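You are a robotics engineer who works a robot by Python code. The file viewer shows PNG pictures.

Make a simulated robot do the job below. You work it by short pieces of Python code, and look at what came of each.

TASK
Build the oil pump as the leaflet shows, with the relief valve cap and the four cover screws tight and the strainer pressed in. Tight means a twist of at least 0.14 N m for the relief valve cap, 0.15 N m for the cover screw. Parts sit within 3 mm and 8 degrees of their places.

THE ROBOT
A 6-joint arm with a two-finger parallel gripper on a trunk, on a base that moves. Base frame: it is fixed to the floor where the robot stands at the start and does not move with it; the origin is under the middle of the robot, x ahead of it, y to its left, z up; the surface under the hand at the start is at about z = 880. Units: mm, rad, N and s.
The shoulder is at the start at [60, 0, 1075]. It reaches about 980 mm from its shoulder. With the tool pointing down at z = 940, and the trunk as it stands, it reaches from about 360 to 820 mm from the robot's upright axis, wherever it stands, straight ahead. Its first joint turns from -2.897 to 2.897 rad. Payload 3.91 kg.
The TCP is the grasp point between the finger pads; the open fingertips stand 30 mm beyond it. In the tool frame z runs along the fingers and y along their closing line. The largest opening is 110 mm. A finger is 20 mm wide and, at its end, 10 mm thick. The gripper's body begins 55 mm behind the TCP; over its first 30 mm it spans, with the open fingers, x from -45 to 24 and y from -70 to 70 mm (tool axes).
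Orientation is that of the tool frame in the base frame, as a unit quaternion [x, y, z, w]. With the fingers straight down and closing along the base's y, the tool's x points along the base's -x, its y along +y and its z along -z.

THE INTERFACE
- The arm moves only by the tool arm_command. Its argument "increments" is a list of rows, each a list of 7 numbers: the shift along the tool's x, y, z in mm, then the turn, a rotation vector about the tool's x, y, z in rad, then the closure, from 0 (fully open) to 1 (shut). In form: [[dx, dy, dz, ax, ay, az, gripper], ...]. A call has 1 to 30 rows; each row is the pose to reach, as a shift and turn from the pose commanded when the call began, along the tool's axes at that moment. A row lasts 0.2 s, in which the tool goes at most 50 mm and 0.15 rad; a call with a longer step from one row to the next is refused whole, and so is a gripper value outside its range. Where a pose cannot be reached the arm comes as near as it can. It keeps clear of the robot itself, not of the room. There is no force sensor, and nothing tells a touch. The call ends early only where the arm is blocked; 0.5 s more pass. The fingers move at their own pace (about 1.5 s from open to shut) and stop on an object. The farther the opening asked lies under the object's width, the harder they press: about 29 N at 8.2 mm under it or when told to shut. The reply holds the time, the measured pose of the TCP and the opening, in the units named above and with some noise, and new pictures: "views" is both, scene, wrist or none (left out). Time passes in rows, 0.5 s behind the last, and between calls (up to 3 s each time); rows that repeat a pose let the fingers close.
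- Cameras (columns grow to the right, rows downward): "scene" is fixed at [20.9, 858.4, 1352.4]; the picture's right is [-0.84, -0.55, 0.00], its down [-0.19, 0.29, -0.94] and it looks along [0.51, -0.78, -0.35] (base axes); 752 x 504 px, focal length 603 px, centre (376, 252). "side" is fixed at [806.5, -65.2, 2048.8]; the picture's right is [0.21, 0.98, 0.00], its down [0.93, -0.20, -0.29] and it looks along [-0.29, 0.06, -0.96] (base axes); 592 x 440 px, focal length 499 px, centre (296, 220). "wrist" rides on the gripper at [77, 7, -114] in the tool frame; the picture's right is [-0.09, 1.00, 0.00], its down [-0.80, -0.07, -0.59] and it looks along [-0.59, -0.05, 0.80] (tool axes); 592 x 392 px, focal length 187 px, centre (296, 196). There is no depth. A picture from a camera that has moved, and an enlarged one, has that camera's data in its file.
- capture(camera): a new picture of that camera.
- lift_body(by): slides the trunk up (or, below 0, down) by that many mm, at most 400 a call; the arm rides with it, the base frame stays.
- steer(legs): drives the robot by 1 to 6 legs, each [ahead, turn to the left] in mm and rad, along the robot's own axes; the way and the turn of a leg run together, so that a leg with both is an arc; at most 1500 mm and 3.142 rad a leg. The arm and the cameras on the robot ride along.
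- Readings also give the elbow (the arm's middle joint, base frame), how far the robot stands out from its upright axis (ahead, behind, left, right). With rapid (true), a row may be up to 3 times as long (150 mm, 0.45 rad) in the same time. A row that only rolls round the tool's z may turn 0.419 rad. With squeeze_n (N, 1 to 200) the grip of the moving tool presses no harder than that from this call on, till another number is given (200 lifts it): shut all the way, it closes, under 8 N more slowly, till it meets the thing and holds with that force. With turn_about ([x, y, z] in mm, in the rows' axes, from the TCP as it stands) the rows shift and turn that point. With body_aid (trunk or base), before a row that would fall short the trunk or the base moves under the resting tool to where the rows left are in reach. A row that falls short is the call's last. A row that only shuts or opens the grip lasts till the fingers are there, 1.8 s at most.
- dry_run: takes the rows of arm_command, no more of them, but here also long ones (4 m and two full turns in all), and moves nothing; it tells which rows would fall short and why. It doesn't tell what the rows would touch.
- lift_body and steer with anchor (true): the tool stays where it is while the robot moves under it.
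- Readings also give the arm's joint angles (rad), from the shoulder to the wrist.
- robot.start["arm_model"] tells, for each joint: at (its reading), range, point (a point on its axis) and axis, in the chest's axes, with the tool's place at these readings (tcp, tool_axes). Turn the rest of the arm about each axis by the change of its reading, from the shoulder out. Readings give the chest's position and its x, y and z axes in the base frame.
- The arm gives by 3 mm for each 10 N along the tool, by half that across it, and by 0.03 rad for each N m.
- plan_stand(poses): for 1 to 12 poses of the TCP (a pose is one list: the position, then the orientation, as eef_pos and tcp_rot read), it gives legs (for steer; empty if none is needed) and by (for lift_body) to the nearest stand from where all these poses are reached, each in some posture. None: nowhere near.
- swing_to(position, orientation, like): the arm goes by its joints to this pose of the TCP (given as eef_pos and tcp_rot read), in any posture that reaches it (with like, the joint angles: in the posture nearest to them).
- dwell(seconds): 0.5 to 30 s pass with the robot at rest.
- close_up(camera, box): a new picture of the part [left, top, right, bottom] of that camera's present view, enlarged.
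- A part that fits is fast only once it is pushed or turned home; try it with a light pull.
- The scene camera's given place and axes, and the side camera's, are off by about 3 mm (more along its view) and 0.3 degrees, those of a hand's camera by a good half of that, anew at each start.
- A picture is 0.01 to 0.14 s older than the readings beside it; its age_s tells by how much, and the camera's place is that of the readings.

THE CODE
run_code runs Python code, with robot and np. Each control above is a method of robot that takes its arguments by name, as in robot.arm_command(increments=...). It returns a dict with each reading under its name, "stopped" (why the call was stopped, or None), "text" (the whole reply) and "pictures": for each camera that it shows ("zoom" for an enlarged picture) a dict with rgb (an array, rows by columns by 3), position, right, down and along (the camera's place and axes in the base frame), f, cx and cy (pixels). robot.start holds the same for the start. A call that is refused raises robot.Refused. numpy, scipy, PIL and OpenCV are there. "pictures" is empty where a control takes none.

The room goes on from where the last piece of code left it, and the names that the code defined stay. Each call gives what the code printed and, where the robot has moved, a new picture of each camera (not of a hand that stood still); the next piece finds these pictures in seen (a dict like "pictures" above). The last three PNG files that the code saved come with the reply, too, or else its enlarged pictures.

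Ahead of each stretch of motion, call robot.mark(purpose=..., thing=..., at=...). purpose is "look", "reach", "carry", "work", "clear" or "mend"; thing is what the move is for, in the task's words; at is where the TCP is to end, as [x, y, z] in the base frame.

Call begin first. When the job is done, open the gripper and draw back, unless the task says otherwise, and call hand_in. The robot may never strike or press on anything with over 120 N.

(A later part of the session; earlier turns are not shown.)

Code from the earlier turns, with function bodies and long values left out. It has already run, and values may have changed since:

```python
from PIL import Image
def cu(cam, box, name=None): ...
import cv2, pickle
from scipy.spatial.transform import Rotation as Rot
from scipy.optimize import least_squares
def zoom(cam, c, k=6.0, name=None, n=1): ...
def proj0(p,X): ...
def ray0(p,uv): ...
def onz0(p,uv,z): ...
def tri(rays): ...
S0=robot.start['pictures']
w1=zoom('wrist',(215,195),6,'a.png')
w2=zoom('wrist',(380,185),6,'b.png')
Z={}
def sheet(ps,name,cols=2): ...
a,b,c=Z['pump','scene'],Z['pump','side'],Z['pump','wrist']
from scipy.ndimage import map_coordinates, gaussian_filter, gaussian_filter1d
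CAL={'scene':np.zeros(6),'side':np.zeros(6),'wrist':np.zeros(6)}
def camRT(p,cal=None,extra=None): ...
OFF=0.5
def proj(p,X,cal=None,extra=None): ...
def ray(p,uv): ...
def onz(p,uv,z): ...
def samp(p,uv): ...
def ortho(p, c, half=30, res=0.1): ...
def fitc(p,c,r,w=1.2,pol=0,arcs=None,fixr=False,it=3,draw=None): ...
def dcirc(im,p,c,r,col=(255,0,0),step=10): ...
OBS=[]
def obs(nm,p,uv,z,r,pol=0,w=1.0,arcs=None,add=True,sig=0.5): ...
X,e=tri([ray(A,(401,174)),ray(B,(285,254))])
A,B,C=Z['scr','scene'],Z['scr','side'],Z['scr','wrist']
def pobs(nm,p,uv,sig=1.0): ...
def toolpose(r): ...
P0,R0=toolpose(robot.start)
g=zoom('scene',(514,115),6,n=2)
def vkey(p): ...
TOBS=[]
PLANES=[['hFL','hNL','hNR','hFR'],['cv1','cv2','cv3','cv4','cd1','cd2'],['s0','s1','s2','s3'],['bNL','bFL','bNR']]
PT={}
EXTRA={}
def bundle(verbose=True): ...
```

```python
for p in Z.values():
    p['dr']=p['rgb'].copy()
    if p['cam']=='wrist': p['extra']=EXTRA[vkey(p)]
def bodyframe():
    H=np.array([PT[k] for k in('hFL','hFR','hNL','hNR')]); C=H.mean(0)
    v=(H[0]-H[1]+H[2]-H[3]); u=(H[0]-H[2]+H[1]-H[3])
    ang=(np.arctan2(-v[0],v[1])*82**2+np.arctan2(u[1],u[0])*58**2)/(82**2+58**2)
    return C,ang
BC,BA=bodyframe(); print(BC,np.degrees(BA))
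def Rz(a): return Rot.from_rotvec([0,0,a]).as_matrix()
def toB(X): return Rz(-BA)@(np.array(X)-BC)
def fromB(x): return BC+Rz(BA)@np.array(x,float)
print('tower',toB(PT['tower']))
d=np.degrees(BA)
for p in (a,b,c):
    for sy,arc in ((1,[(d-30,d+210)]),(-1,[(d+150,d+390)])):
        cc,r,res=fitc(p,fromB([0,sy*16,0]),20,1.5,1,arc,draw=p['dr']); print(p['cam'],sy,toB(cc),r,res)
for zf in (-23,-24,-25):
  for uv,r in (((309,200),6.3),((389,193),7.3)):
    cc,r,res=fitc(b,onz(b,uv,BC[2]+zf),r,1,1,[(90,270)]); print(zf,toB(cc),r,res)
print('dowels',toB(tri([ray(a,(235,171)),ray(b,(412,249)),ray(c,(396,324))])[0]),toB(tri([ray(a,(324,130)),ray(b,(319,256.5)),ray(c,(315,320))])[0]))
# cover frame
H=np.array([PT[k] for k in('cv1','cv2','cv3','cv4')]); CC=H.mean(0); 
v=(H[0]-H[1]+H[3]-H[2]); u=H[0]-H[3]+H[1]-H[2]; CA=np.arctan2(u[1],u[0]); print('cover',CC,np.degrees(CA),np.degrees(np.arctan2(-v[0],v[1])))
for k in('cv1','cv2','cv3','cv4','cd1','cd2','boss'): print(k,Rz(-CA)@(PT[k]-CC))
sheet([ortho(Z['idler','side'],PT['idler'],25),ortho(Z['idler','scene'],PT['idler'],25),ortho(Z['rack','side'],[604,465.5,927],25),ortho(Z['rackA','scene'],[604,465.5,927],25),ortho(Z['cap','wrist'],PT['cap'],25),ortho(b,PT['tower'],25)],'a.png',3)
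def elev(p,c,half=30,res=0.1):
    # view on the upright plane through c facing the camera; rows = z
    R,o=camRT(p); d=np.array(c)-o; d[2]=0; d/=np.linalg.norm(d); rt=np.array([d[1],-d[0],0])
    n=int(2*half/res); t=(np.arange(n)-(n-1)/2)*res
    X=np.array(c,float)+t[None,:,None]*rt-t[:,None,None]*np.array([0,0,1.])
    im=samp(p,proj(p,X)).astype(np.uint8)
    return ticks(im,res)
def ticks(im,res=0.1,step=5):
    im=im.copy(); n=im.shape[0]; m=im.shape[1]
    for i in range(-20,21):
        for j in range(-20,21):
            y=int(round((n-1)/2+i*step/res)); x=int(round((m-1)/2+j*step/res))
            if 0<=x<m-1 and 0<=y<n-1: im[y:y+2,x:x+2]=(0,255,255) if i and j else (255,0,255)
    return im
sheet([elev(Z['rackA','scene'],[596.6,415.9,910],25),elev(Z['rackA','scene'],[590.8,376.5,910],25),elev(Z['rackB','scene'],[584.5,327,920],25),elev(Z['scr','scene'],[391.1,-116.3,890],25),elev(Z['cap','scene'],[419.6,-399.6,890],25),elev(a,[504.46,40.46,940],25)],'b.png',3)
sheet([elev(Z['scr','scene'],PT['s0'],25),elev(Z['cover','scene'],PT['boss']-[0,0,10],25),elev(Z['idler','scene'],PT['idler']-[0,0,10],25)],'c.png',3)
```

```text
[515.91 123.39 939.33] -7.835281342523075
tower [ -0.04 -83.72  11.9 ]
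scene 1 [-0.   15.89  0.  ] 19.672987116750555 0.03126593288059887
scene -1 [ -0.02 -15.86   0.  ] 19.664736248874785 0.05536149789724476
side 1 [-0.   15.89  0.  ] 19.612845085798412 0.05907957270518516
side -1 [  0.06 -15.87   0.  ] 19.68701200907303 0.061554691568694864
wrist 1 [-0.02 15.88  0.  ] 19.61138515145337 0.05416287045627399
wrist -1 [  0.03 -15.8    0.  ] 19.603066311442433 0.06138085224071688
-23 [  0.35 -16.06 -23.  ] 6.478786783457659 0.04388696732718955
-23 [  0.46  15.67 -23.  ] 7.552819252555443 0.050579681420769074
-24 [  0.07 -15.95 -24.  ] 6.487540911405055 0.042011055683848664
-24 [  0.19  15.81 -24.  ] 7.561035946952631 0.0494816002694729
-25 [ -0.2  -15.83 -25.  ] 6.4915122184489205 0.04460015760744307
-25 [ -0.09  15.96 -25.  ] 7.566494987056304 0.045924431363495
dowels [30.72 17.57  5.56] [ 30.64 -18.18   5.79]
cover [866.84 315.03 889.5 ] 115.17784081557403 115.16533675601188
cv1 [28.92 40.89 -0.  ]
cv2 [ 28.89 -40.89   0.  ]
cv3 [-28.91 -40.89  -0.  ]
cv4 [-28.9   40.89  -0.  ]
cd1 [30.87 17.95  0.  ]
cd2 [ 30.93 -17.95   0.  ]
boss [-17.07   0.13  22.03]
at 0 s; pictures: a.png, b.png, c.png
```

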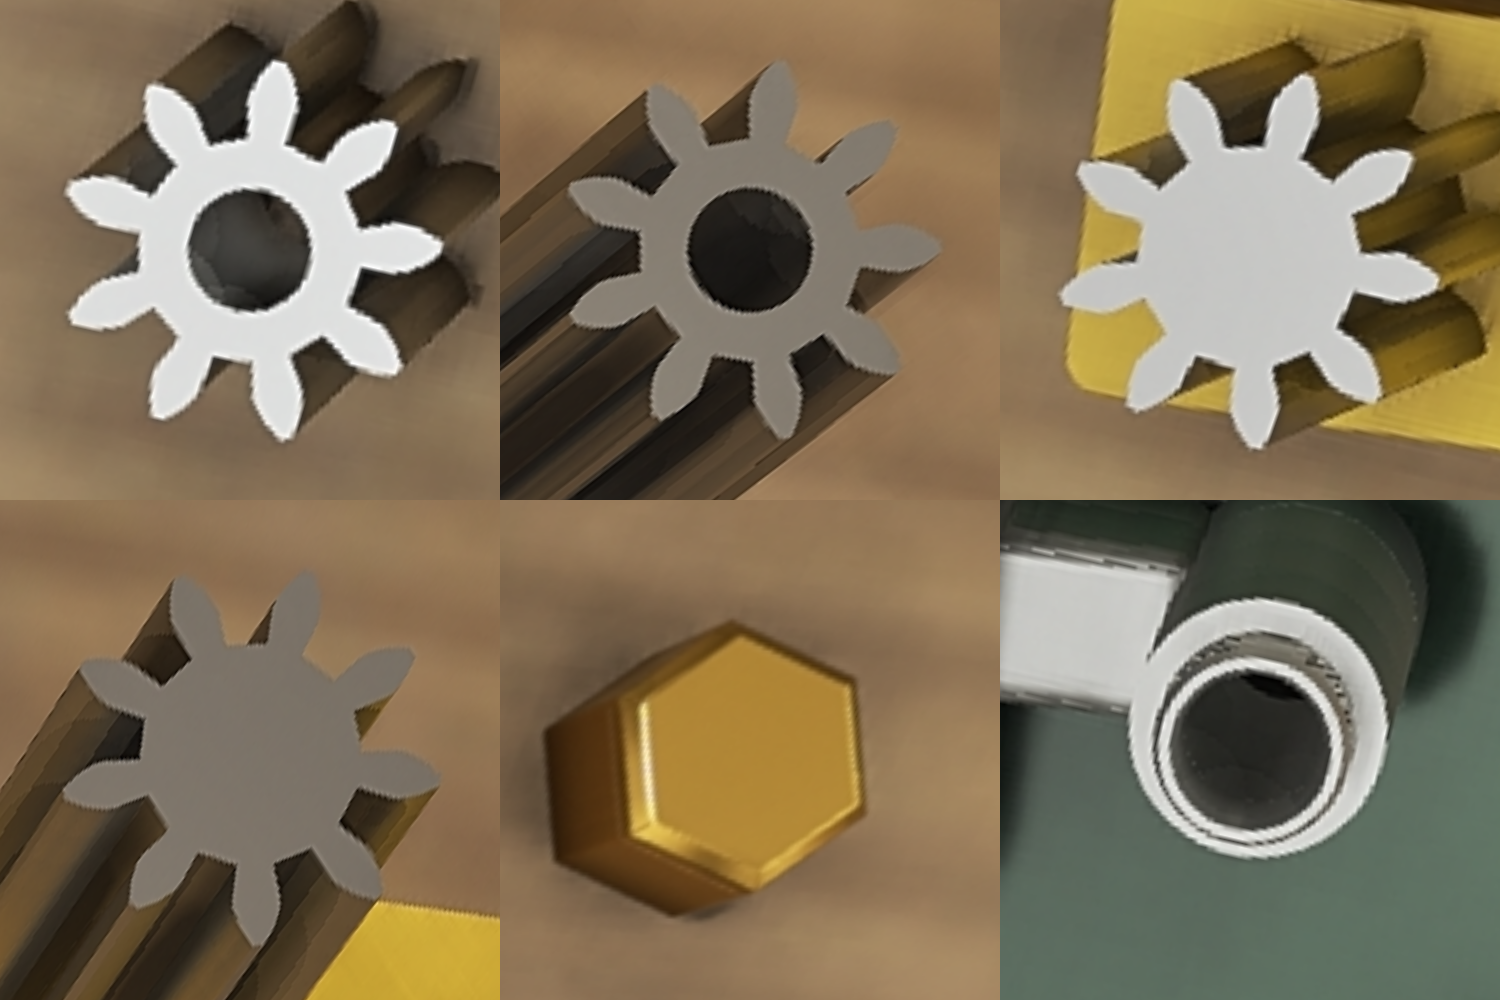

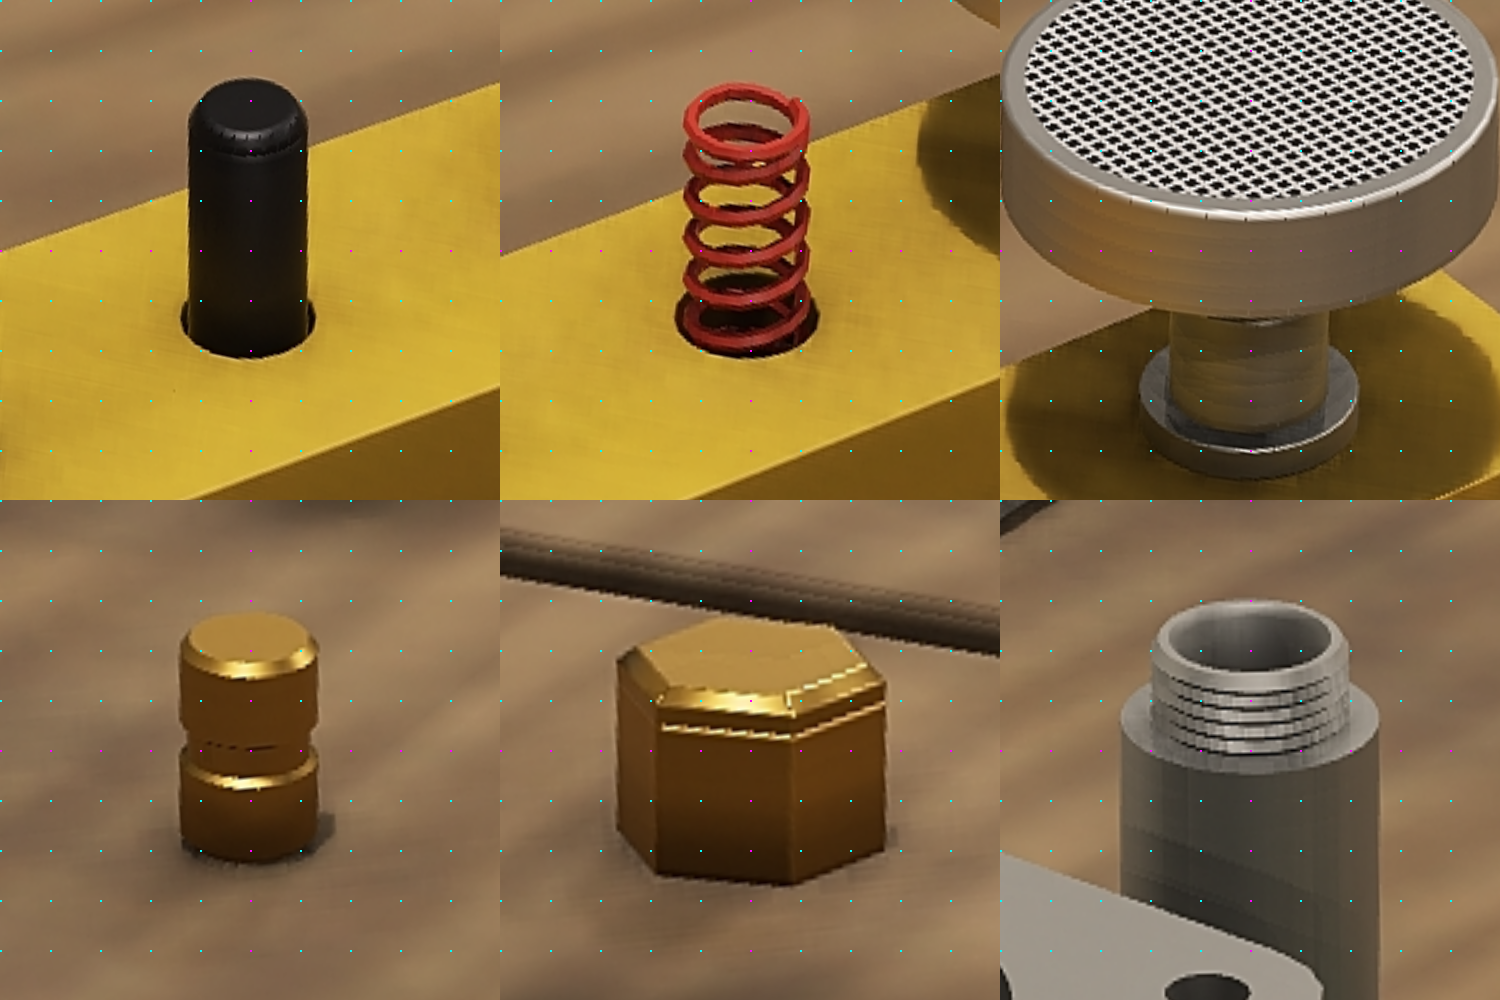

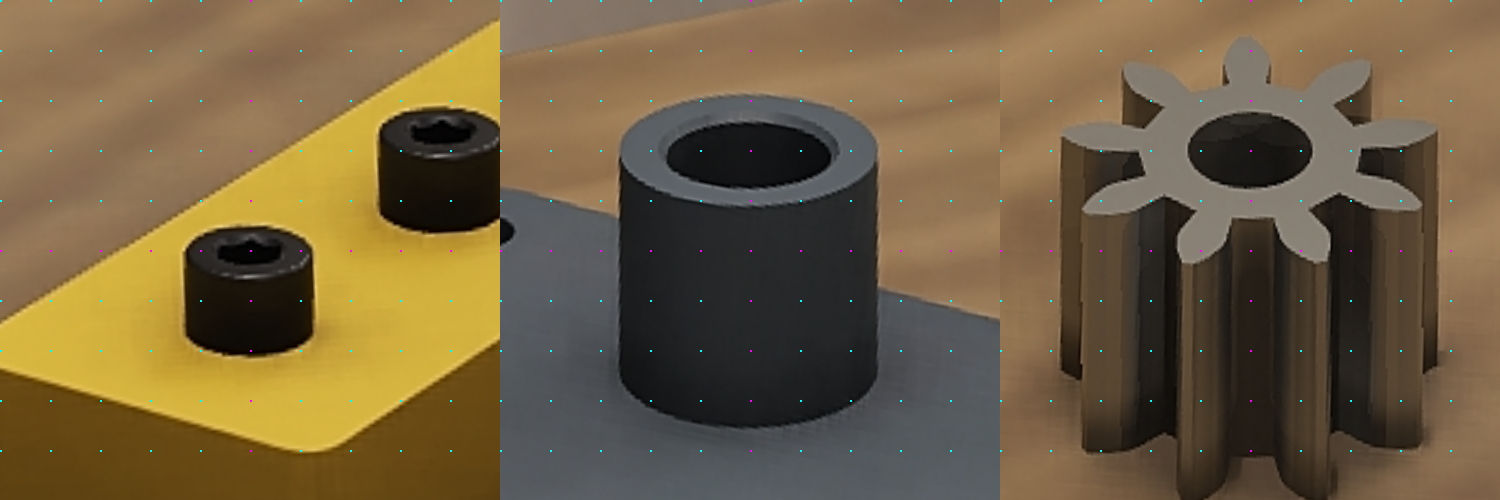

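```python
RD=np.diag([-1.,1,-1])
def RY(psi,lean=0): return Rz(psi)@Rot.from_rotvec([0,-lean,0]).as_matrix()@RD
def yawof(R): return np.arctan2(-R[0,1],R[1,1])
def quat(R): return Rot.from_matrix(R).as_quat().tolist()
ST={'P':np.array([417.4,-200.0,1199.4]),'R':RD.copy(),'g':0.0,'last':robot.start}
LOG=[]
def clo(gap): return float(np.clip(1-gap/110.,0,1))
def mkrows(poses):
    rows=[]
    for P,R,g_ in poses:
        rows.append([float(v) for v in list(ST['R'].T@(P-ST['P']))+list(Rot.from_matrix(ST['R'].T@R).as_rotvec())+[g_]])
    return rows
def send(poses,quiet=False,**kw):
    r=robot.arm_command(increments=mkrows(poses),**kw)
    ST['P'],ST['R'],ST['g']=np.array(poses[-1][0],float),poses[-1][1].copy(),poses[-1][2]; ST['last']=r
    P,R=toolpose(r); LOG.append((ST['P'].copy(),ST['R'].copy(),{k:v for k,v in r.items() if k!='pictures'}))
    if not quiet or r['stopped']: rep(r)
    if r['stopped']: print(r['text']); raise RuntimeError('stopped')
    return r
def rep(r):
    P,R=toolpose(r)
    print('t %.1f'%r['t'],'P',P,'err',P-ST['P'],'rot err mrad',1000*Rot.from_matrix(R@ST['R'].T).as_rotvec(),'gap',r['finger_gap'],'J7',r['joint angles'][6],'chest z',r['chest position'][2])
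def rounded(pts,rad):
    pts=[np.array(p,float) for p in pts]; out=[pts[0]]
    for i in range(1,len(pts)-1):
        u,v=pts[i]-pts[i-1],pts[i+1]-pts[i]; lu,lv=np.linalg.norm(u),np.linalg.norm(v)
        rr=rad[i-1] if hasattr(rad,'__len__') else rad
        da=min(rr,lu*(0.9 if i==1 else 0.5)); db=min(rr,lv*(0.9 if i==len(pts)-2 else 0.5))
        A_,B_=pts[i]-u/lu*da,pts[i]+v/lv*db
        for t in np.linspace(0,1,25): out.append((1-t)**2*A_+2*t*(1-t)*pts[i]+t*t*B_)
    out.append(pts[-1]); return np.array(out)
def sstep(x): x=np.clip(x,0,1); return x*x*(3-2*x)
def plan(pts,R=None,g=None,rad=40,v=46,acc=14,rwin=(0,1),gwin=(0,1),Rfun=None,nmin=2):
    C=rounded([ST['P']]+list(pts),rad); s=np.r_[0,np.cumsum(np.linalg.norm(np.diff(C,axis=0),axis=1))]; L=max(s[-1],1e-6)
    R1=ST['R'] if R is None else R; g1=ST['g'] if g is None else g
    rv=Rot.from_matrix(R1@ST['R'].T).as_rotvec()
    T=L/v+v/acc if L>v*v/acc else 2*np.sqrt(L/acc)
    n=max(int(np.ceil(T)),nmin); ta=min(v/acc,T/2)/T
    while True:
        t=np.arange(1,n+1)/n; vm=1/(1-ta)
        u=np.where(t<ta,0.5*vm*t*t/ta,np.where(t>1-ta,1-0.5*vm*(1-t)**2/ta,vm*(t-ta/2)))
        poses=[]
        for x in u:
            P=np.array([np.interp(x*L,s,C[:,k]) for k in range(3)])
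            y=np.clip((x-rwin[0])/(rwin[1]-rwin[0]),0,1)
            Rr=Rfun(y) if Rfun else Rot.from_rotvec(rv*y).as_matrix()@ST['R']
            poses.append((P,Rr,float(ST['g']+(g1-ST['g'])*np.clip((x-gwin[0])/(gwin[1]-gwin[0]),0,1))))
        Rs=[ST['R']]+[p[1] for p in poses]
        if max(Rot.from_matrix(Rs[i+1]@Rs[i].T).magnitude() for i in range(n))<0.147: return poses
        n+=1
def go(pts,R=None,g=None,hold=0,kw={},**k):
    poses=plan(pts,R,g,**k); poses+=[poses[-1]]*hold
    while len(poses)>30: send(poses[:30],quiet=True,**kw); poses=poses[30:]
    return send(poses,**kw)
def dry(poses): return robot.dry_run(increments=mkrows(poses))['text']
for nm,P,R in [('pin',[596.6,415.9,945],RY(BA)),('drive',[604,465,948],RY(BA)),('cap',[419.6,-399.6,918],RY(0)),('plunger',[391,-116,921],RY(0)),('cover',[874,299.5,925],RY(.43)),('cover lean',[861,293.5,925],RY(.43,np.radians(30))),('key',[693,-387,912],RY(0))]:
    print(nm,dry([(np.array(P),R,0.)]))
print(robot.plan_stand(poses=[[874,299.5,925]+quat(RY(.43)),[516,123,980]+quat(RY(-1.7))])['text'])
print(robot.plan_stand(poses=[[874,299.5,925]+quat(RY(.43)),[516,123,980]+quat(RY(-1.7)),[419.6,-399.6,918]+quat(RY(0)),[391,-116,921]+quat(RY(0))])['text'])
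sd_=dict(S0['side'],cam='side'); sc_=dict(S0['scene'],cam='scene')
print('table edge',onz(sd_,(110,189),881),onz(sd_,(550,155),881))
print('leaflet',tri([ray(sc_,(214,157)),ray(sd_,(428,329))]),tri([ray(sc_,(361,125)),ray(sd_,(194,383))]),tri([ray(sc_,(297,322)),ray(sd_,(381,274))]),tri([ray(sc_,(418,249)),ray(sd_,(205,315))]))
# finger profile (side face x=+10) from the wrist picture
w1['extra']=w2['extra']=None
for uv in [(352,17),(330,19),(305,33),(275,75),(252,117),(225,129),(195,135),(160,180),(120,238),(60,308),(14,368)]:
    o,d_=ray(w1,uv); o=R0.T@(o-P0); d_=R0.T@d_; print(o+d_*(9-o[0])/d_[0],end='; ')
```

```text
pin every row is in reach
drive every row is in reach
cap every row is in reach
plunger every row is in reach
cover would fall short: row 1 (row 1: the arm is stretched; short by 124.0 mm and 0.07 rad; no clear posture reaches the last pose from here; it does with the base 200.0 mm ahead and 0.0 to the left; with body_aid the robot looks for a place from which the rows are in reach)
cover lean every row is in reach
key every row is in reach
legs: [[0.0, 1.03], [437.3, 0.0], [0.0, -1.03]]
by: 100.0
legs: [[0.0, 0.785], [212.1, 0.0], [0.0, -0.785]]
by: 100.0
table edge [ 272.98 -419.18  881.  ] [426.92 684.22 881.  ]
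leaflet (array([ 782.85,  182.3 , 1146.32]), [1.6210669428355342, 1.6210669428354292]) (array([ 780.53, -237.56, 1144.7 ]), [0.2415132493142657, 0.2415132493144236]) (array([627.23, 179.85, 885.32]), [2.351148677988099, 2.351148677988114]) (array([ 631.35, -239.79,  884.31]), [0.8985909398101933, 0.8985909398104364])
[  9.   -60.6   31.47]; [  9.   -63.81  31.39]; [  9.   -66.15  27.54]; [  9.   -66.12  15.82]; [  9.   -65.13   5.28]; [  9.   -67.61   2.86]; [  9.   -71.05   1.97]; [  9.   -71.1   -7.55]; [  9.   -70.56 -18.43]; [  9.   -71.29 -29.63]; [  9.   -71.26 -38.04];
at 0 s; pictures: scene, wrist, side
```

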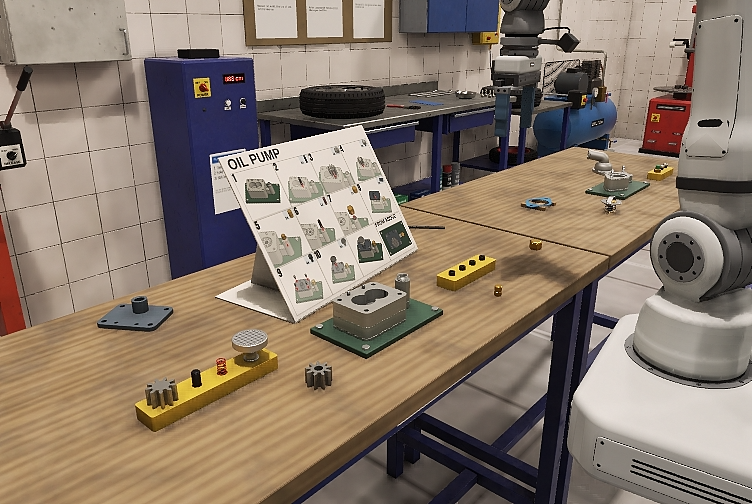

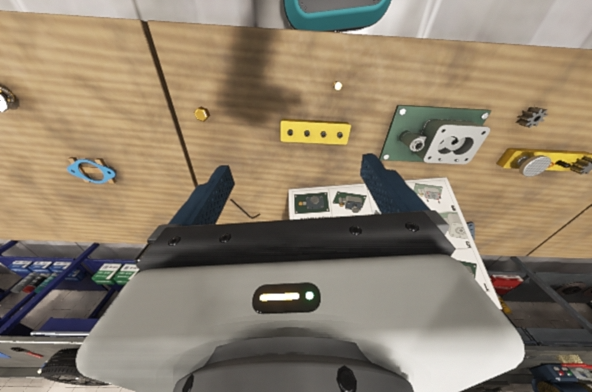

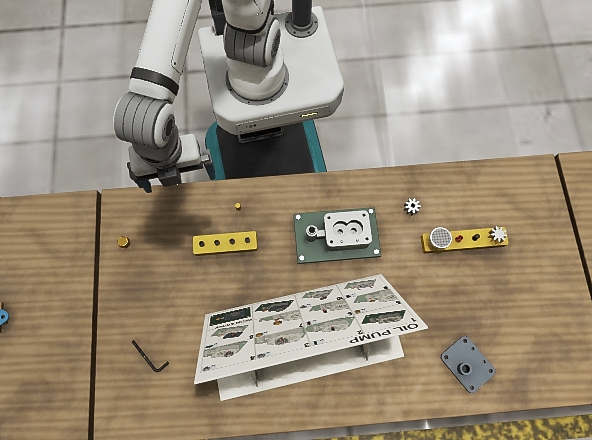

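```python
robot.mark(purpose='reach',thing='idler pin',at=[596.6,415.9,945])
r=go([[596.4,415.9,1040],[596.4,415.9,968]],R=RY(BA),g=clo(24),rad=60,rwin=(0,.8),gwin=(0,.7))
print(r['text'])
```

```text
t 4.3 P [597.9 415.1 969.1] err [ 1.5 -0.8  1.1] rot err mrad [-2.13 -1.86  2.68] gap 23.7 J7 0.792 chest z 1075.5
t: 4.3
eef_pos: [597.9, 415.1, 969.1]
tcp_rot: [0.067, 0.998, -0.001, 0.001]
finger_gap: 23.7
joint angles: [-0.658, 0.873, 0.0, 1.154, 0.0, 1.115, 0.792]
elbow: [323.3, 201.2, 1305.0]
joints allow a turn about the tool's z of: [2.094, -3.665]
trunk travel left (down, up): [-500.0, 110.0]
robot x, y, heading: [-1.2, -3.5, -0.006]
stands out: [654.0, 260.0, 474.0, 263.0]
chest position: [-0.2, 0.4, 1075.5]
chest axes: [[1.0, 0.0, -0.0001], [0.0, 1.0, -0.0001], [0.0001, 0.0001, 1.0]]
at 4 s; pictures: scene, wrist, side
```

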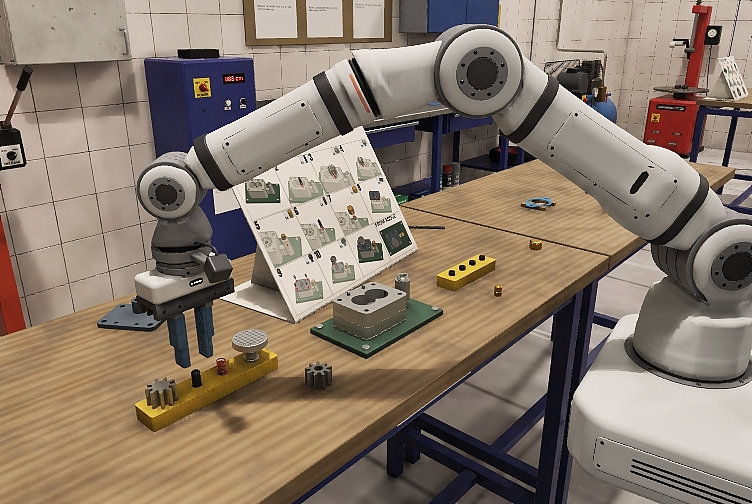

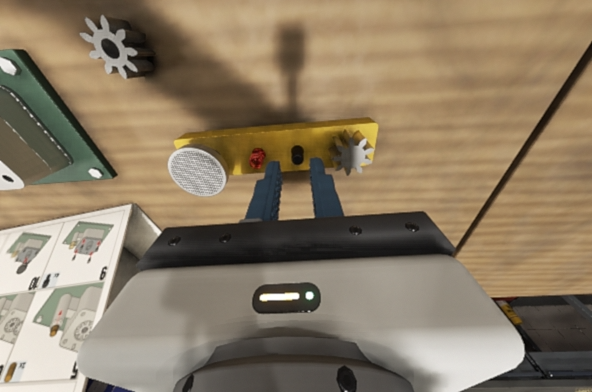

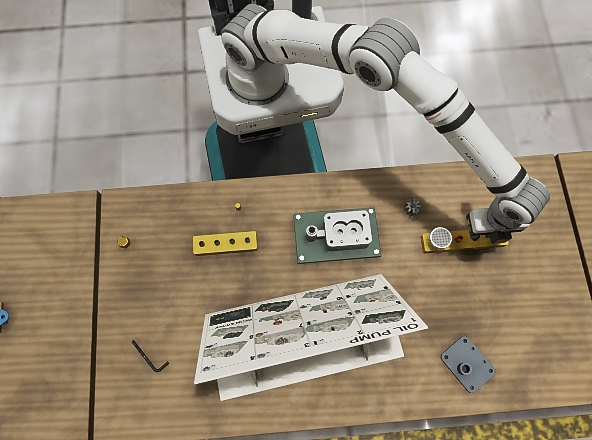

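```python
np.set_printoptions(precision=4, suppress=True, linewidth=160)
print(r['pictures']['wrist']['position'],r['pictures']['wrist']['along'],r['pictures']['wrist']['right'])
print(seen['wrist']['position'],seen['wrist']['along'],seen['wrist']['right'])
V1={}
for nm,c_ in (('pin',(294,160)),('idler',(112,50)),('str',(205,168)),('drive',(350,152)),('pumpa',(50,160)),('pumpb',(20,70))):
    V1[nm]=zoom('wrist',c_,6 if nm not in('idler',) else 5,n=2)
print(V1['pin']['position'],V1['pin']['along'],V1['pin']['right'])
def mount(p,P,R): return R.T@(p['position']-P), R.T@np.stack([p['right'],p['down'],p['along']],1)
print(mount(S0['wrist'],P0,R0)); print(mount(V1['pin'],*toolpose(r)))
np.set_printoptions(precision=2, suppress=True, linewidth=160)
V1['sc']=zoom('scene',(195,365),6,n=2)
sheet([V1[k] for k in('pin','idler','str','drive','pumpa','pumpb')],'a.png',3)
Image.fromarray(V1['sc']['rgb']).resize((1504,1008),Image.BICUBIC).save('b.png')
Image.fromarray(np.clip(V1['pin']['rgb']*1.6,0,255).astype(np.uint8)).resize((1776,1176),Image.BICUBIC).save('c.png')
```

```text
Traceback (most recent call last):
  File "code16", line 3, in <module>
    print(r['pictures']['wrist']['position'],r['pictures']['wrist']['along'],r['pictures']['wrist']['right'])
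          ~~~~~~~~~~~~~^^^^^^^^^
KeyError: 'wrist'
at 4 s; pictures: none, as the robot has not moved
```

```python
print(seen['wrist']['position'],seen['wrist']['along'],seen['wrist']['right'])
V1={}
for nm,c_ in (('pin',(294,160)),('idler',(112,50)),('str',(205,168)),('drive',(350,152)),('pumpa',(50,160)),('pumpb',(20,70))):
    V1[nm]=zoom('wrist',c_,6 if nm not in('idler',) else 5,n=2)
print(V1['pin']['position'],V1['pin']['along'],V1['pin']['right'])
def mount(p,P,R): return R.T@(p['position']-P), R.T@np.stack([p['right'],p['down'],p['along']],1)
print(mount(S0['wrist'],P0,R0)); print(mount(V1['pin'],*toolpose(r)))
np.set_printoptions(precision=2, suppress=True, linewidth=160)
V1['sc']=zoom('scene',(195,365),6,n=2)
sheet([V1[k] for k in('pin','idler','str','drive','pumpa','pumpb')],'a.png',3)
Image.fromarray(V1['sc']['rgb']).resize((1504,1008),Image.BICUBIC).save('b.png')
Image.fromarray(np.clip(V1['pin']['rgb']*1.6,0,255).astype(np.uint8)).resize((1776,1176),Image.BICUBIC).save('c.png')
```

```text
[ 520.6  432.2 1082.7] [ 0.58   -0.132  -0.8038] [ 0.2208  0.9753 -0.0009]
[ 520.6  432.2 1082.7] [ 0.58   -0.132  -0.8038] [ 0.2208  0.9753 -0.0009]
(array([  77.3,    6.6, -114.9]), array([[-0.0891, -0.8004, -0.5929],
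       [ 0.996 , -0.0714, -0.0532],
       [ 0.0001, -0.5952,  0.8036]]))
(array([  78.65  ,    6.4026, -113.7798]), array([[-0.0885, -0.8021, -0.5907],
       [ 0.9961, -0.0717, -0.0518],
       [-0.0008, -0.593 ,  0.8052]]))
at 4 s; pictures: a.png, b.png, c.png
```

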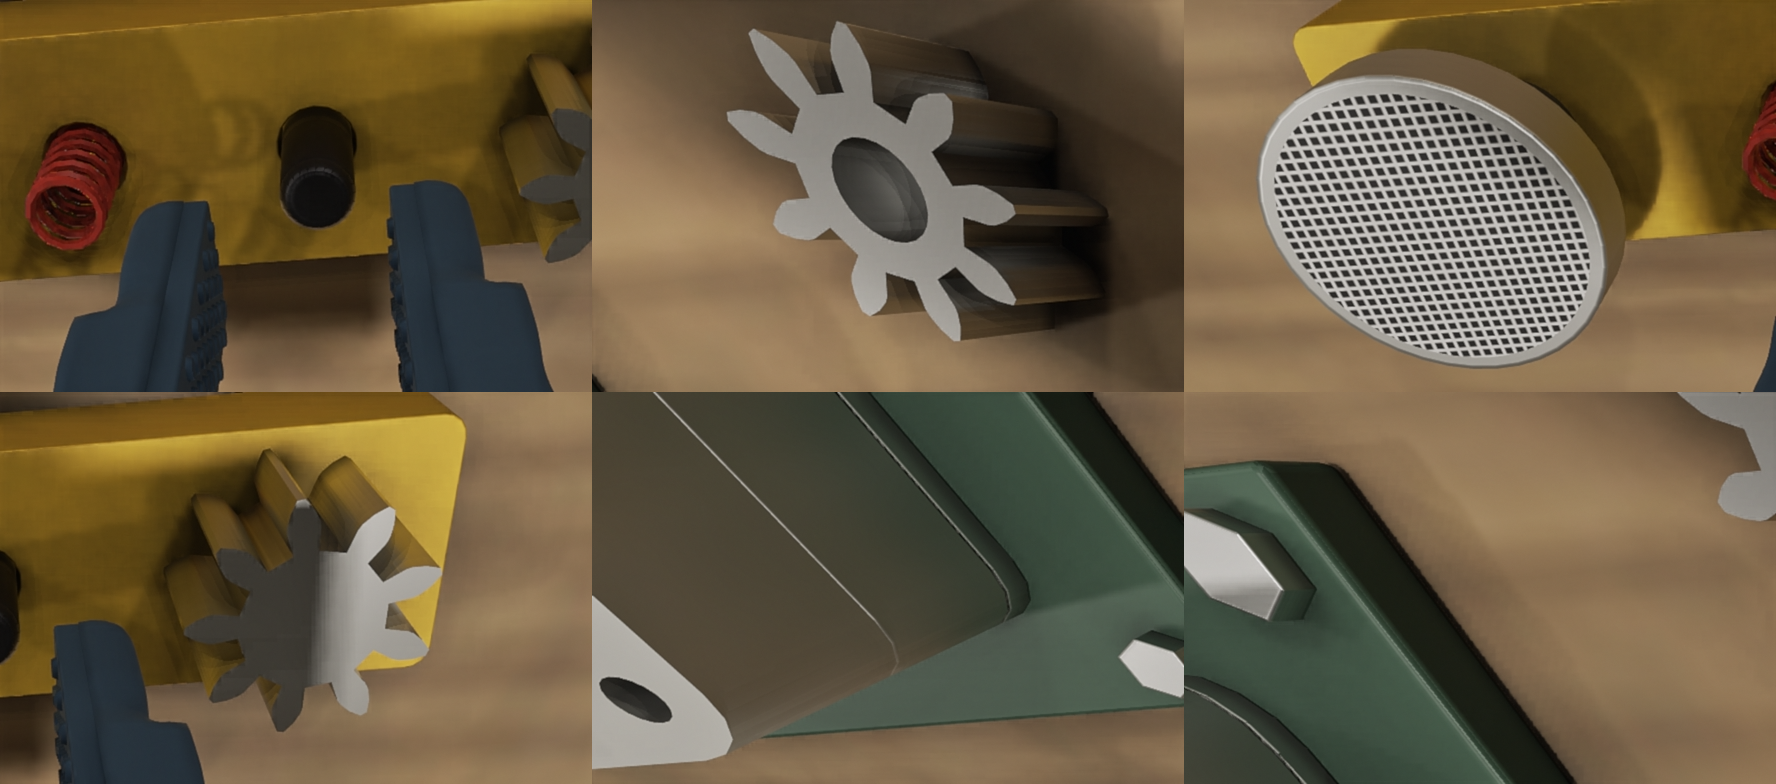

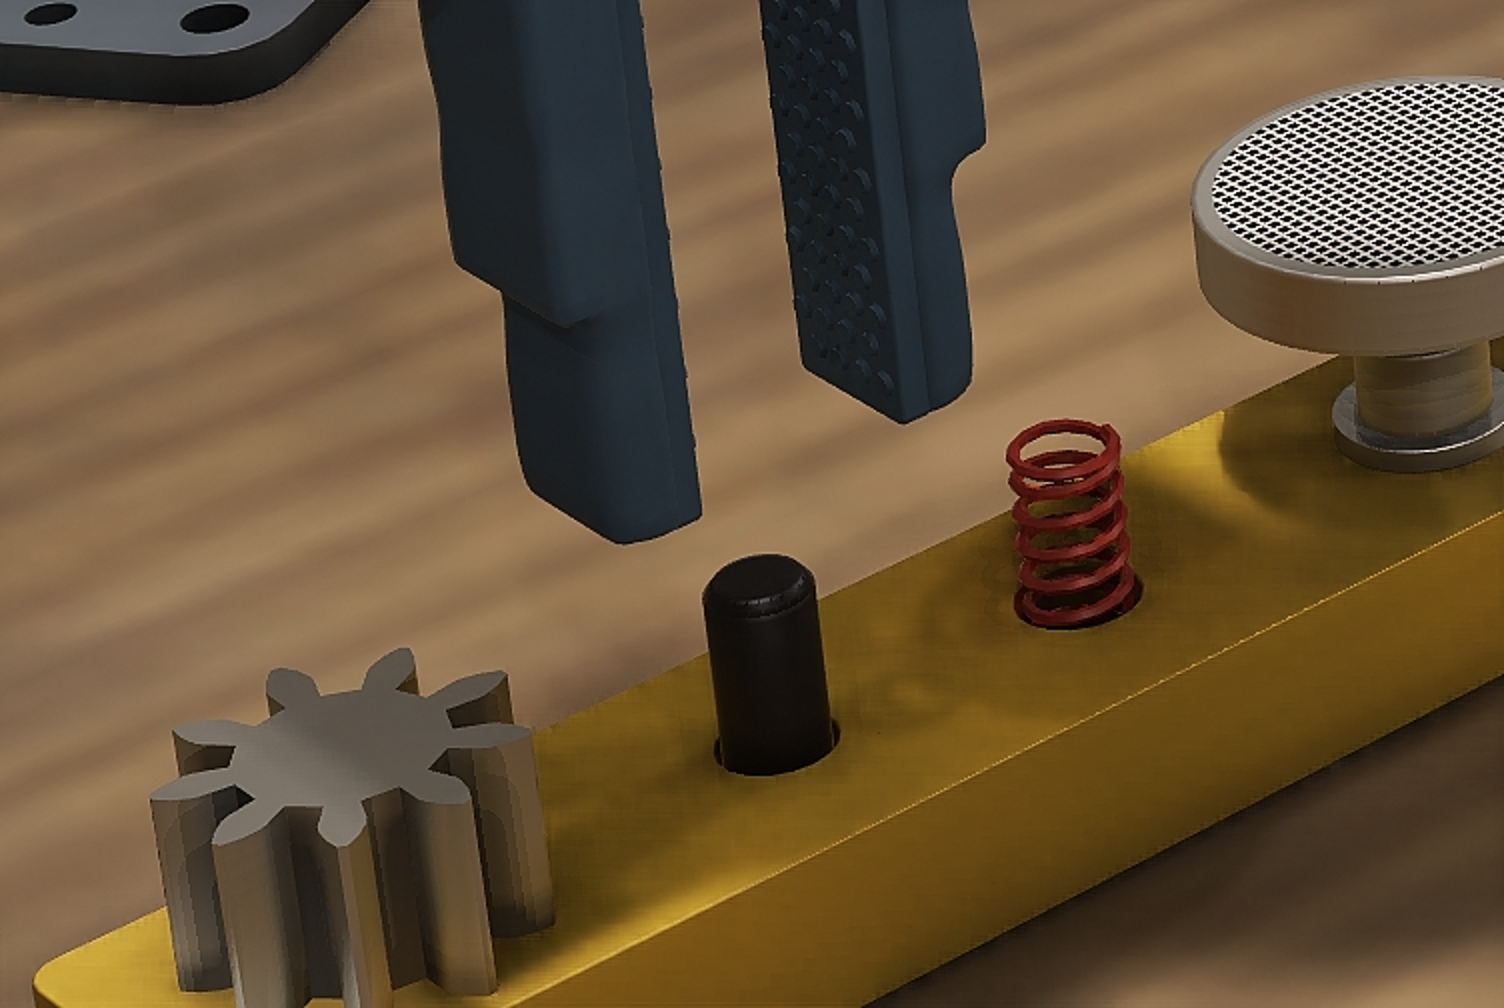

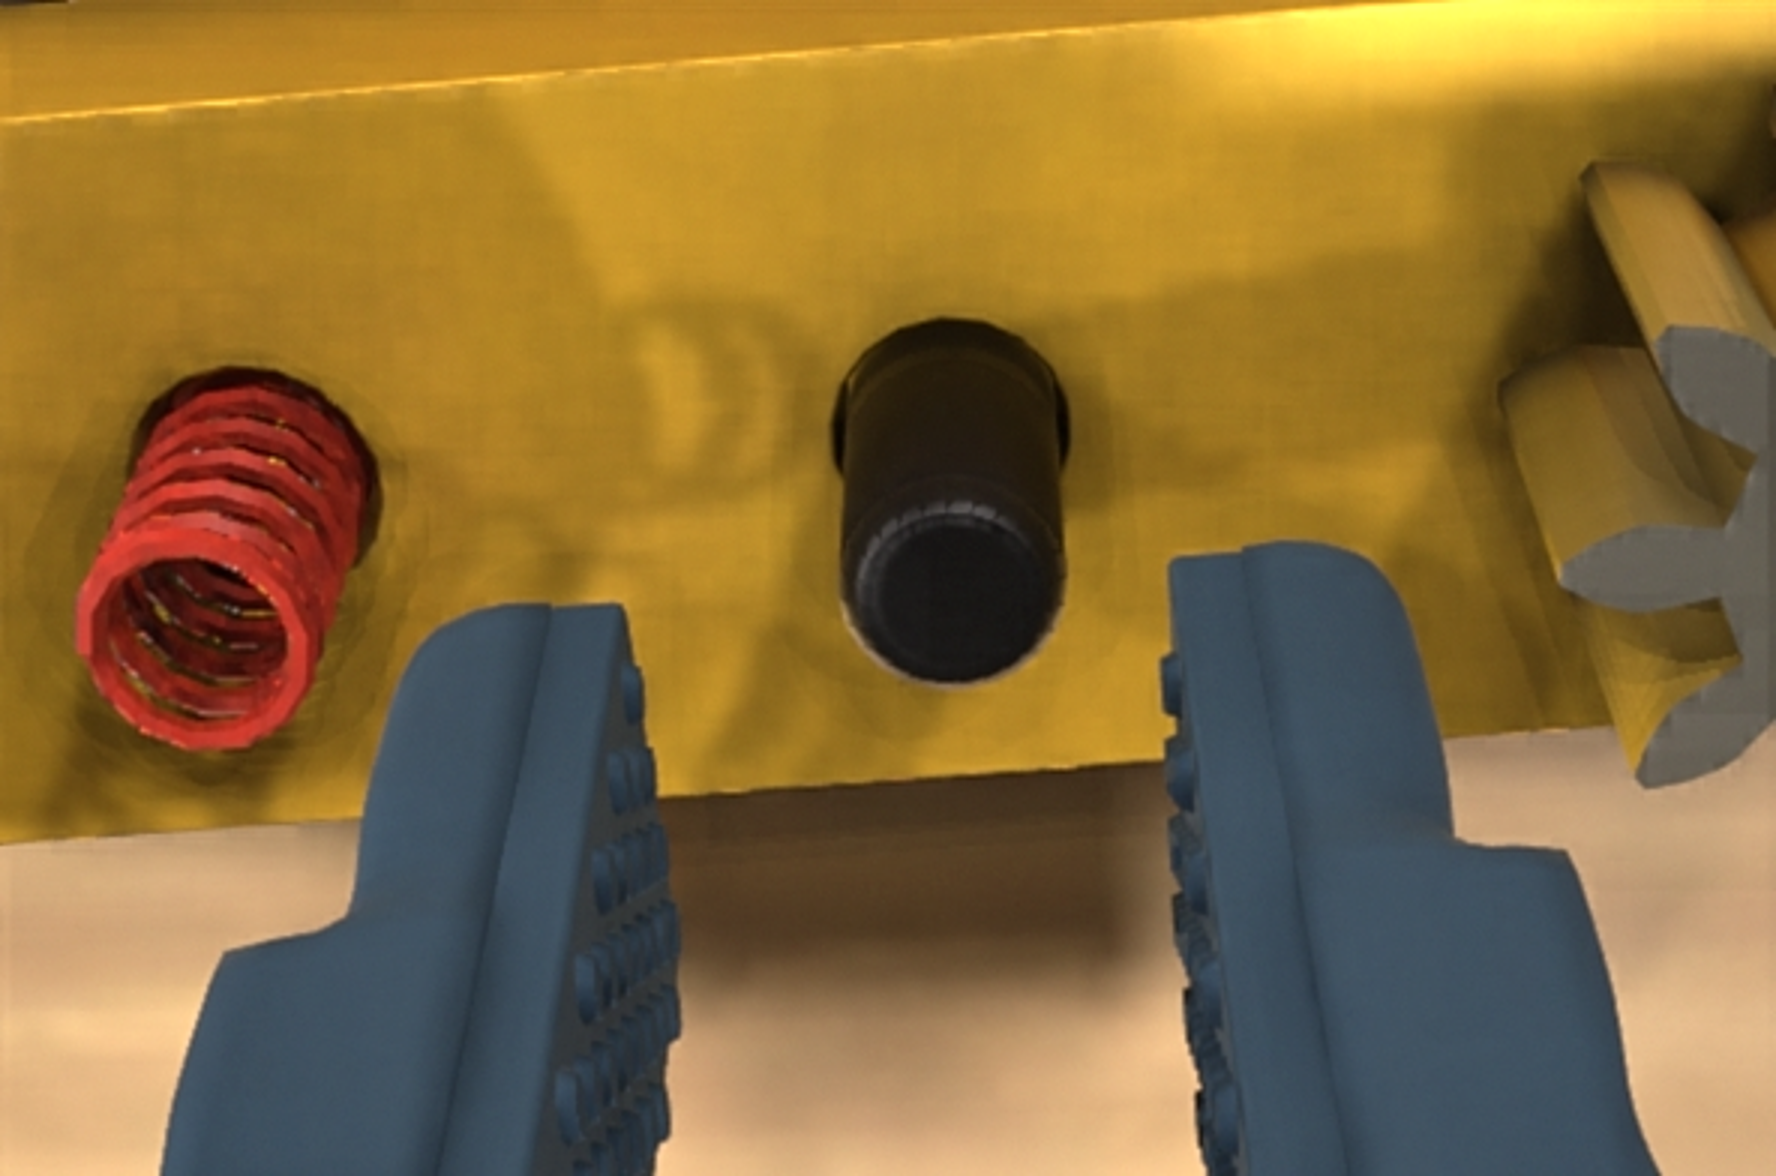

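```python
MN=np.array([77.0,6.8,-114.0]); MR=mount(S0['wrist'],P0,RD)[1]; U,_,Vt=np.linalg.svd(MR); MR=U@Vt
def toolof(p):
    Rc=np.stack([p['right'],p['down'],p['along']],1); U,_,Vt=np.linalg.svd(Rc); R=U@Vt@MR.T
    return np.array(p['position'])-R@MN,R
Ps,Rs_=toolof(S0['wrist']); print(Ps)
TOBS[:]=[(t[0],Ps,Rs_)+t[3:] for t in TOBS]
ST['P']=ST['P']+np.array([0,0,0.6])
P1,R1=toolof(V1['pin']); print(P1,P1-ST['P'],1000*Rot.from_matrix(R1@ST['R'].T).as_rotvec())
ci,ri=obs('idler',V1['idler'],(288,190),905.06,6.3,1,w=1.2,sig=0.7)
obs('hFL',V1['pumpa'],(44,307),939.33,4,1,w=1.2,sig=1.0)
# gear outline
p=V1['idler']; th=np.radians(np.arange(0,360,0.25)); rr=np.arange(9,21,0.05)
X=ci+np.stack([np.cos(th)[None]*rr[:,None],np.sin(th)[None]*rr[:,None],0*th[None]*rr[:,None]],-1)
v=samp(p,proj(p,X)); m=(v[...,2]>118).astype(float)
ph=np.angle((m[(rr>13)&(rr<18)]*np.exp(9j*th)).sum())/9; print('phase',np.degrees(ph))
prof=[(x,m[i].mean()*np.pi/9) for i,x in enumerate(rr)]
print([(round(x,2),round(x*h,2)) for x,h in prof[40:215:5]])
Image.fromarray(np.vstack([v.astype(np.uint8),np.repeat((m*255).astype(np.uint8)[...,None],3,2)])).save('a.png')
```

```text
[ 417.4 -200.  1200. ]
[595.94 415.15 968.66] [-0.46 -0.75  0.06] [-0.57  0.65  3.31]
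idler wrist [485.   299.6  905.06] r 6.13 res 0.005 moved [-0.04  0.86]
hFL wrist [548.32 164.72 939.33] r 3.92 res 0.028 moved [-0.35  0.75]
phase -9.188806738748655
[(np.float64(11.0), np.float64(1.88)), (np.float64(11.25), np.float64(1.8)), (np.float64(11.5), np.float64(1.84)), (np.float64(11.75), np.float64(1.88)), (np.float64(12.0), np.float64(1.92)), (np.float64(12.25), np.float64(1.97)), (np.float64(12.5), np.float64(2.01)), (np.float64(12.75), np.float64(2.05)), (np.float64(13.0), np.float64(2.09)), (np.float64(13.25), np.float64(2.13)), (np.float64(13.5), np.float64(2.16)), (np.float64(13.75), np.float64(2.21)), (np.float64(14.0), np.float64(2.25)), (np.float64(14.25), np.float64(2.3)), (np.float64(14.5), np.float64(2.34)), (np.float64(14.75), np.float64(2.35)), (np.float64(15.0), np.float64(2.32)), (np.float64(15.25), np.float64(2.3)), (np.float64(15.5), np.float64(2.28)), (np.float64(15.75), np.float64(2.19)), (np.float64(16.0), np.float64(2.09)), (np.float64(16.25), np.float64(2.01)), (np.float64(16.5), np.float64(1.89)), (np.float64(16.75), np.float64(1.79)), (np.float64(17.0), np.float64(1.72)), (np.float64(17.25), np.float64(1.61)), (np.float64(17.5), np.float64(1.43)), (np.float64(17.75), np.float64(1.27)), (np.float64(18.0), np.float64(1.1)), (np.float64(18.25), np.float64(0.94)), (np.float64(18.5), np.float64(0.77)), (np.float64(18.75), np.float64(0.62)), (np.float64(19.0), np.float64(0.06)), (np.float64(19.25), np.float64(0.0)), (np.float64(19.5), np.float64(0.0))]
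at 4 s; pictures: a.png
```

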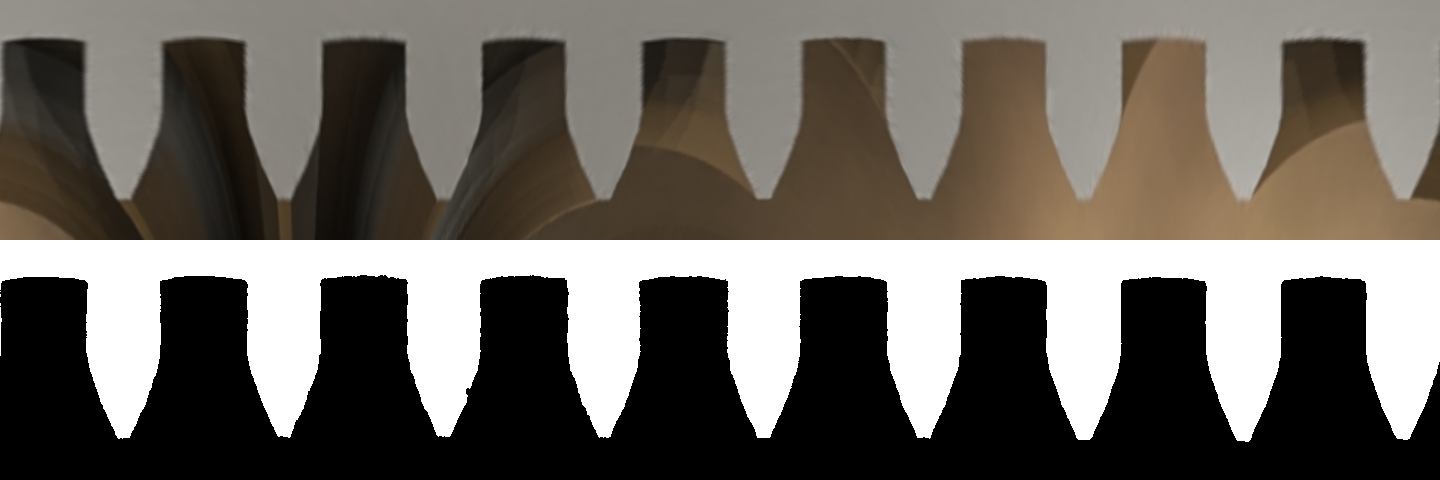

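```python
TP=np.array([(11.0,1.77),(14.5,2.34),(15.25,2.31),(16,2.1),(17,1.72),(18,1.1),(18.9,0.5)])*1.008
def gear_outline():
    rs=np.arange(11.8,18.7,0.4); h=np.interp(rs,TP[:,0],TP[:,1]); al=h/rs
    F=np.stack([rs*np.cos(al),rs*np.sin(al)],1); T=np.gradient(F,axis=0); N=np.stack([-T[:,1],T[:,0]],1); N/=np.linalg.norm(N,axis=1)[:,None]
    an=np.radians([14,17,20,23,26]); Rt=np.stack([np.cos(an),np.sin(an)],1)
    P=np.vstack([F,F*[1,-1],Rt*10.98]); Nn=np.vstack([N,N*[1,-1],Rt])
    return np.vstack([P@Rz(k*2*np.pi/9)[:2,:2].T for k in range(9)]),np.vstack([Nn@Rz(k*2*np.pi/9)[:2,:2].T for k in range(9)])
GP,GN=gear_outline()
def fitshape(p,c,phi,SP,SN,w=1.0,it=4,mask=None,scale=False,draw=True,R=np.eye(3),P=np.zeros(3)):
    # shape in the plane z=c[2] of the frame (P,R)
    q=np.array([c[0],c[1],phi,1.]); z=c[2]
    def place(q,S): return (S*q[3])@Rz(q[2])[:2,:2].T+q[:2]
    def W(X2): return np.concatenate([X2,np.full(X2.shape[:-1]+(1,),z)],-1)@R.T+P
    for k in range(it):
        ww=w if k<it-2 else 0.45
        A_=place(q,SP); N=SN@Rz(q[2])[:2,:2].T
        ok=np.ones(len(A_),bool) if mask is None else mask(proj(p,W(A_)),A_)
        s=np.arange(-ww-.3,ww+.3,.03); v=samp(p,proj(p,W(A_[:,None]+N[:,None]*s[None,:,None])))
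        m=np.linalg.norm(gaussian_filter1d(v,4,axis=1,order=1),axis=-1); m[:,:10]=0; m[:,-10:]=0
        E=A_+N*s[m.argmax(1)][:,None]; st=m.max(1); wt=np.clip(st/np.percentile(st[ok],70),0,1)*ok
        f=lambda x:np.r_[((E-place(x,SP))*N).sum(1)*wt,(x[3]-1)*(0.01 if scale else 1000)]
        q=least_squares(f,q,loss='cauchy',f_scale=0.1 if k>=it-2 else 0.3).x
    res=np.median(np.abs(((E-place(q,SP))*N).sum(1))[ok])
    if draw:
        p.setdefault('dr',p['rgb'].copy())
        for u in proj(p,W(place(q,SP)))[ok]:
            x,y=int(round(u[0])),int(round(u[1]))
            if 0<=x<p['dr'].shape[1] and 0<=y<p['dr'].shape[0]: p['dr'][y,x]=(255,0,0)
    return np.array([q[0],q[1],z]),q[2],q[3],res
def gobs(nm,p,uv,z,phi,add=True,sig=0.6,**k):
    cc,ph,sc,res=fitshape(p,onz(p,uv,z),np.radians(phi),GP,GN,scale=True,**k); print(nm,p['cam'],cc,'phase %.2f scale %.3f res %.3f'%(np.degrees(ph),sc,res))
    if add: OBS.append((nm,p,proj(p,cc),sig))
    return cc,ph
gobs('drive',Z['rackA','scene'],(231,283),927,-19); gobs('drive',Z['rack','side'],(502,199),927,-19); gobs('drive',V1['drive'],(313,227),927,-19)
gobs('idler',Z['idler','side'],(295,217),905,-9,add=False)
pobs('pin',V1['pin'],(317.5,198),1.5)
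for w,sx,sy,uv in [(V1['pin'],1,-1,(207.5,200.7)),(V1['pin'],1,1,(389.7,185.3)),(V1['sc'],1,-1,(451.8,212)),(V1['sc'],-1,-1,(401.2,183.7)),(V1['sc'],1,1,(351,258))]:
    TOBS.append((w,P1,R1,sx,sy,23.85,np.array(uv),1.2))
for p in Z.values(): p['extra']=None
bundle()
BC,BA=bodyframe(); print(BC,np.degrees(BA))
```

```text
drive scene [603.56 465.42 927.  ] phase -17.86 scale 1.007 res 0.031
drive side [603.26 465.62 927.  ] phase -17.81 scale 1.012 res 0.062
drive wrist [601.2  466.41 927.  ] phase -17.86 scale 0.999 res 0.057
idler side [485.88 296.73 905.  ] phase -9.01 scale 1.017 res 0.090
scene [ 1.09  2.64 -4.97] [-0.15 -0.13 -0.24]
side [ 3.78 -0.91  1.27] [ 0.17 -0.08  0.31]
wrist [ 0.63 -0.88  0.14] [ 0.03 -0.   -0.2 ]
finger [ 0.8   9.75 29.76] cost 18.28070630474348
view (np.float64(340.4), np.float64(-193.2), np.float64(1314.0)) [ 0.03 -0.03 -0.01] [-0.37 -0.08  0.31]
view (np.float64(520.6), np.float64(432.2), np.float64(1082.7)) [0.06 0.01 0.12] [-0.27 -0.12  0.7 ]
bFL [574.54 182.94 894.2 ] +- [0.41 0.42 0.48]
bNL [473.47 196.57 894.21] +- [0.4  0.41 0.48]
bNR [449.52  20.76 894.21] +- [0.42 0.42 0.48]
boss [873.64 300.78 909.87] +- [0.42 0.43 0.57]
cap [ 419.24 -400.57  900.02] +- [0.54 0.66 0.77]
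cd1 [836.95 336.58 887.76] +- [0.41 0.4  0.55]
cd2 [869.45 352.   887.75] +- [0.42 0.42 0.55]
cv1 [817.01 324.99 887.76] +- [0.4  0.38 0.55]
cv2 [891.11 359.97 887.75] +- [0.44 0.43 0.55]
cv3 [915.87 307.56 887.75] +- [0.44 0.44 0.55]
cv4 [841.76 272.54 887.76] +- [0.4  0.4  0.55]
drive [602.12 466.79 925.52] +- [0.35 0.25 0.43]
hFL [549.2  160.4  938.49] +- [0.29 0.29 0.38]
hFR [538.18  79.19 938.51] +- [0.3  0.3  0.38]
hNL [491.78 168.19 938.5 ] +- [0.29 0.29 0.38]
hNR [480.74  87.   938.52] +- [0.29 0.3  0.38]
idler [484.59 297.35 903.88] +- [0.3  0.27 0.41]
key6 [ 693.74 -387.74  887.07] +- [0.65 0.65 0.88]
pin [595.34 417.17 922.66] +- [0.37 0.29 0.46]
plunger [ 390.25 -116.79  900.48] +- [0.39 0.42 0.52]
s0 [ 483.02 -109.97  910.96] +- [0.42 0.43 0.46]
s1 [ 478.18 -145.71  910.96] +- [0.42 0.43 0.46]
s2 [ 473.4  -181.25  910.97] +- [0.43 0.44 0.46]
s3 [ 468.68 -216.9   910.97] +- [0.44 0.46 0.46]
tower [503.64  40.56 950.62] +- [0.29 0.31 0.39]
[('s0', 'wrist', [1.0, 1.5]), ('bNL', 'scene', [-0.0, 4.6]), ('finger', 'scene', [-0.2, -1.9])]
[514.97 123.7  938.51] -7.7360599701869575
at 4 s; pictures: none, as the robot has not moved
```

```python
for zf in (-38,-40,-42):
  for uv,r_ in (((306,211),6.5),((386,204),7.5)):
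    cc,r_,res=fitc(b,fromB([0,-15.9 if r_<7 else 15.9,zf]),r_,1,-1,[(135,205)],fixr=True); print(zf,toB(cc),r_,res)
ERR=P1-ST['P']
robot.mark(purpose='reach',thing='idler pin',at=[595.3,417.2,942.5])
T=np.array([595.34,417.17,942.5])-ERR*[1,1,0]
poses=plan([T+[0,0,14],T],rad=6,acc=8)
poses+=[(T,ST['R'],ST['g']),(T,ST['R'],1.0),(T,ST['R'],1.0)]
r=send(poses)
def look(c=(294,185),k=6,n=2,name=None):
    p=zoom('wrist',c,k,name,n); P,R=toolof(p); p['P'],p['R']=P,R
    print('tool',P,'err',P-ST['P'],'rot',1000*Rot.from_matrix(R@ST['R'].T).as_rotvec()); return p
```

```text
-38 [ -0.4  -15.88 -38.  ] 6.5 0.09710874418908189
-38 [  0.07  15.07 -38.  ] 7.5 0.15521851429988853
-40 [  1.24 -16.54 -40.  ] 6.5 0.052100990343584286
-40 [  1.26  15.25 -40.  ] 7.5 0.04390922020715582
-42 [  0.69 -16.31 -42.  ] 6.5 0.048500089455213224
-42 [  0.71  15.51 -42.  ] 7.5 0.048534504302847115
t 6.5 P [596.5 417.9 944. ] err [ 0.7  -0.02  1.5 ] rot err mrad [-2.13 -1.86  2.68] gap 10.9 J7 0.796 chest z 1075.4
at 6 s; pictures: scene, wrist, side
```

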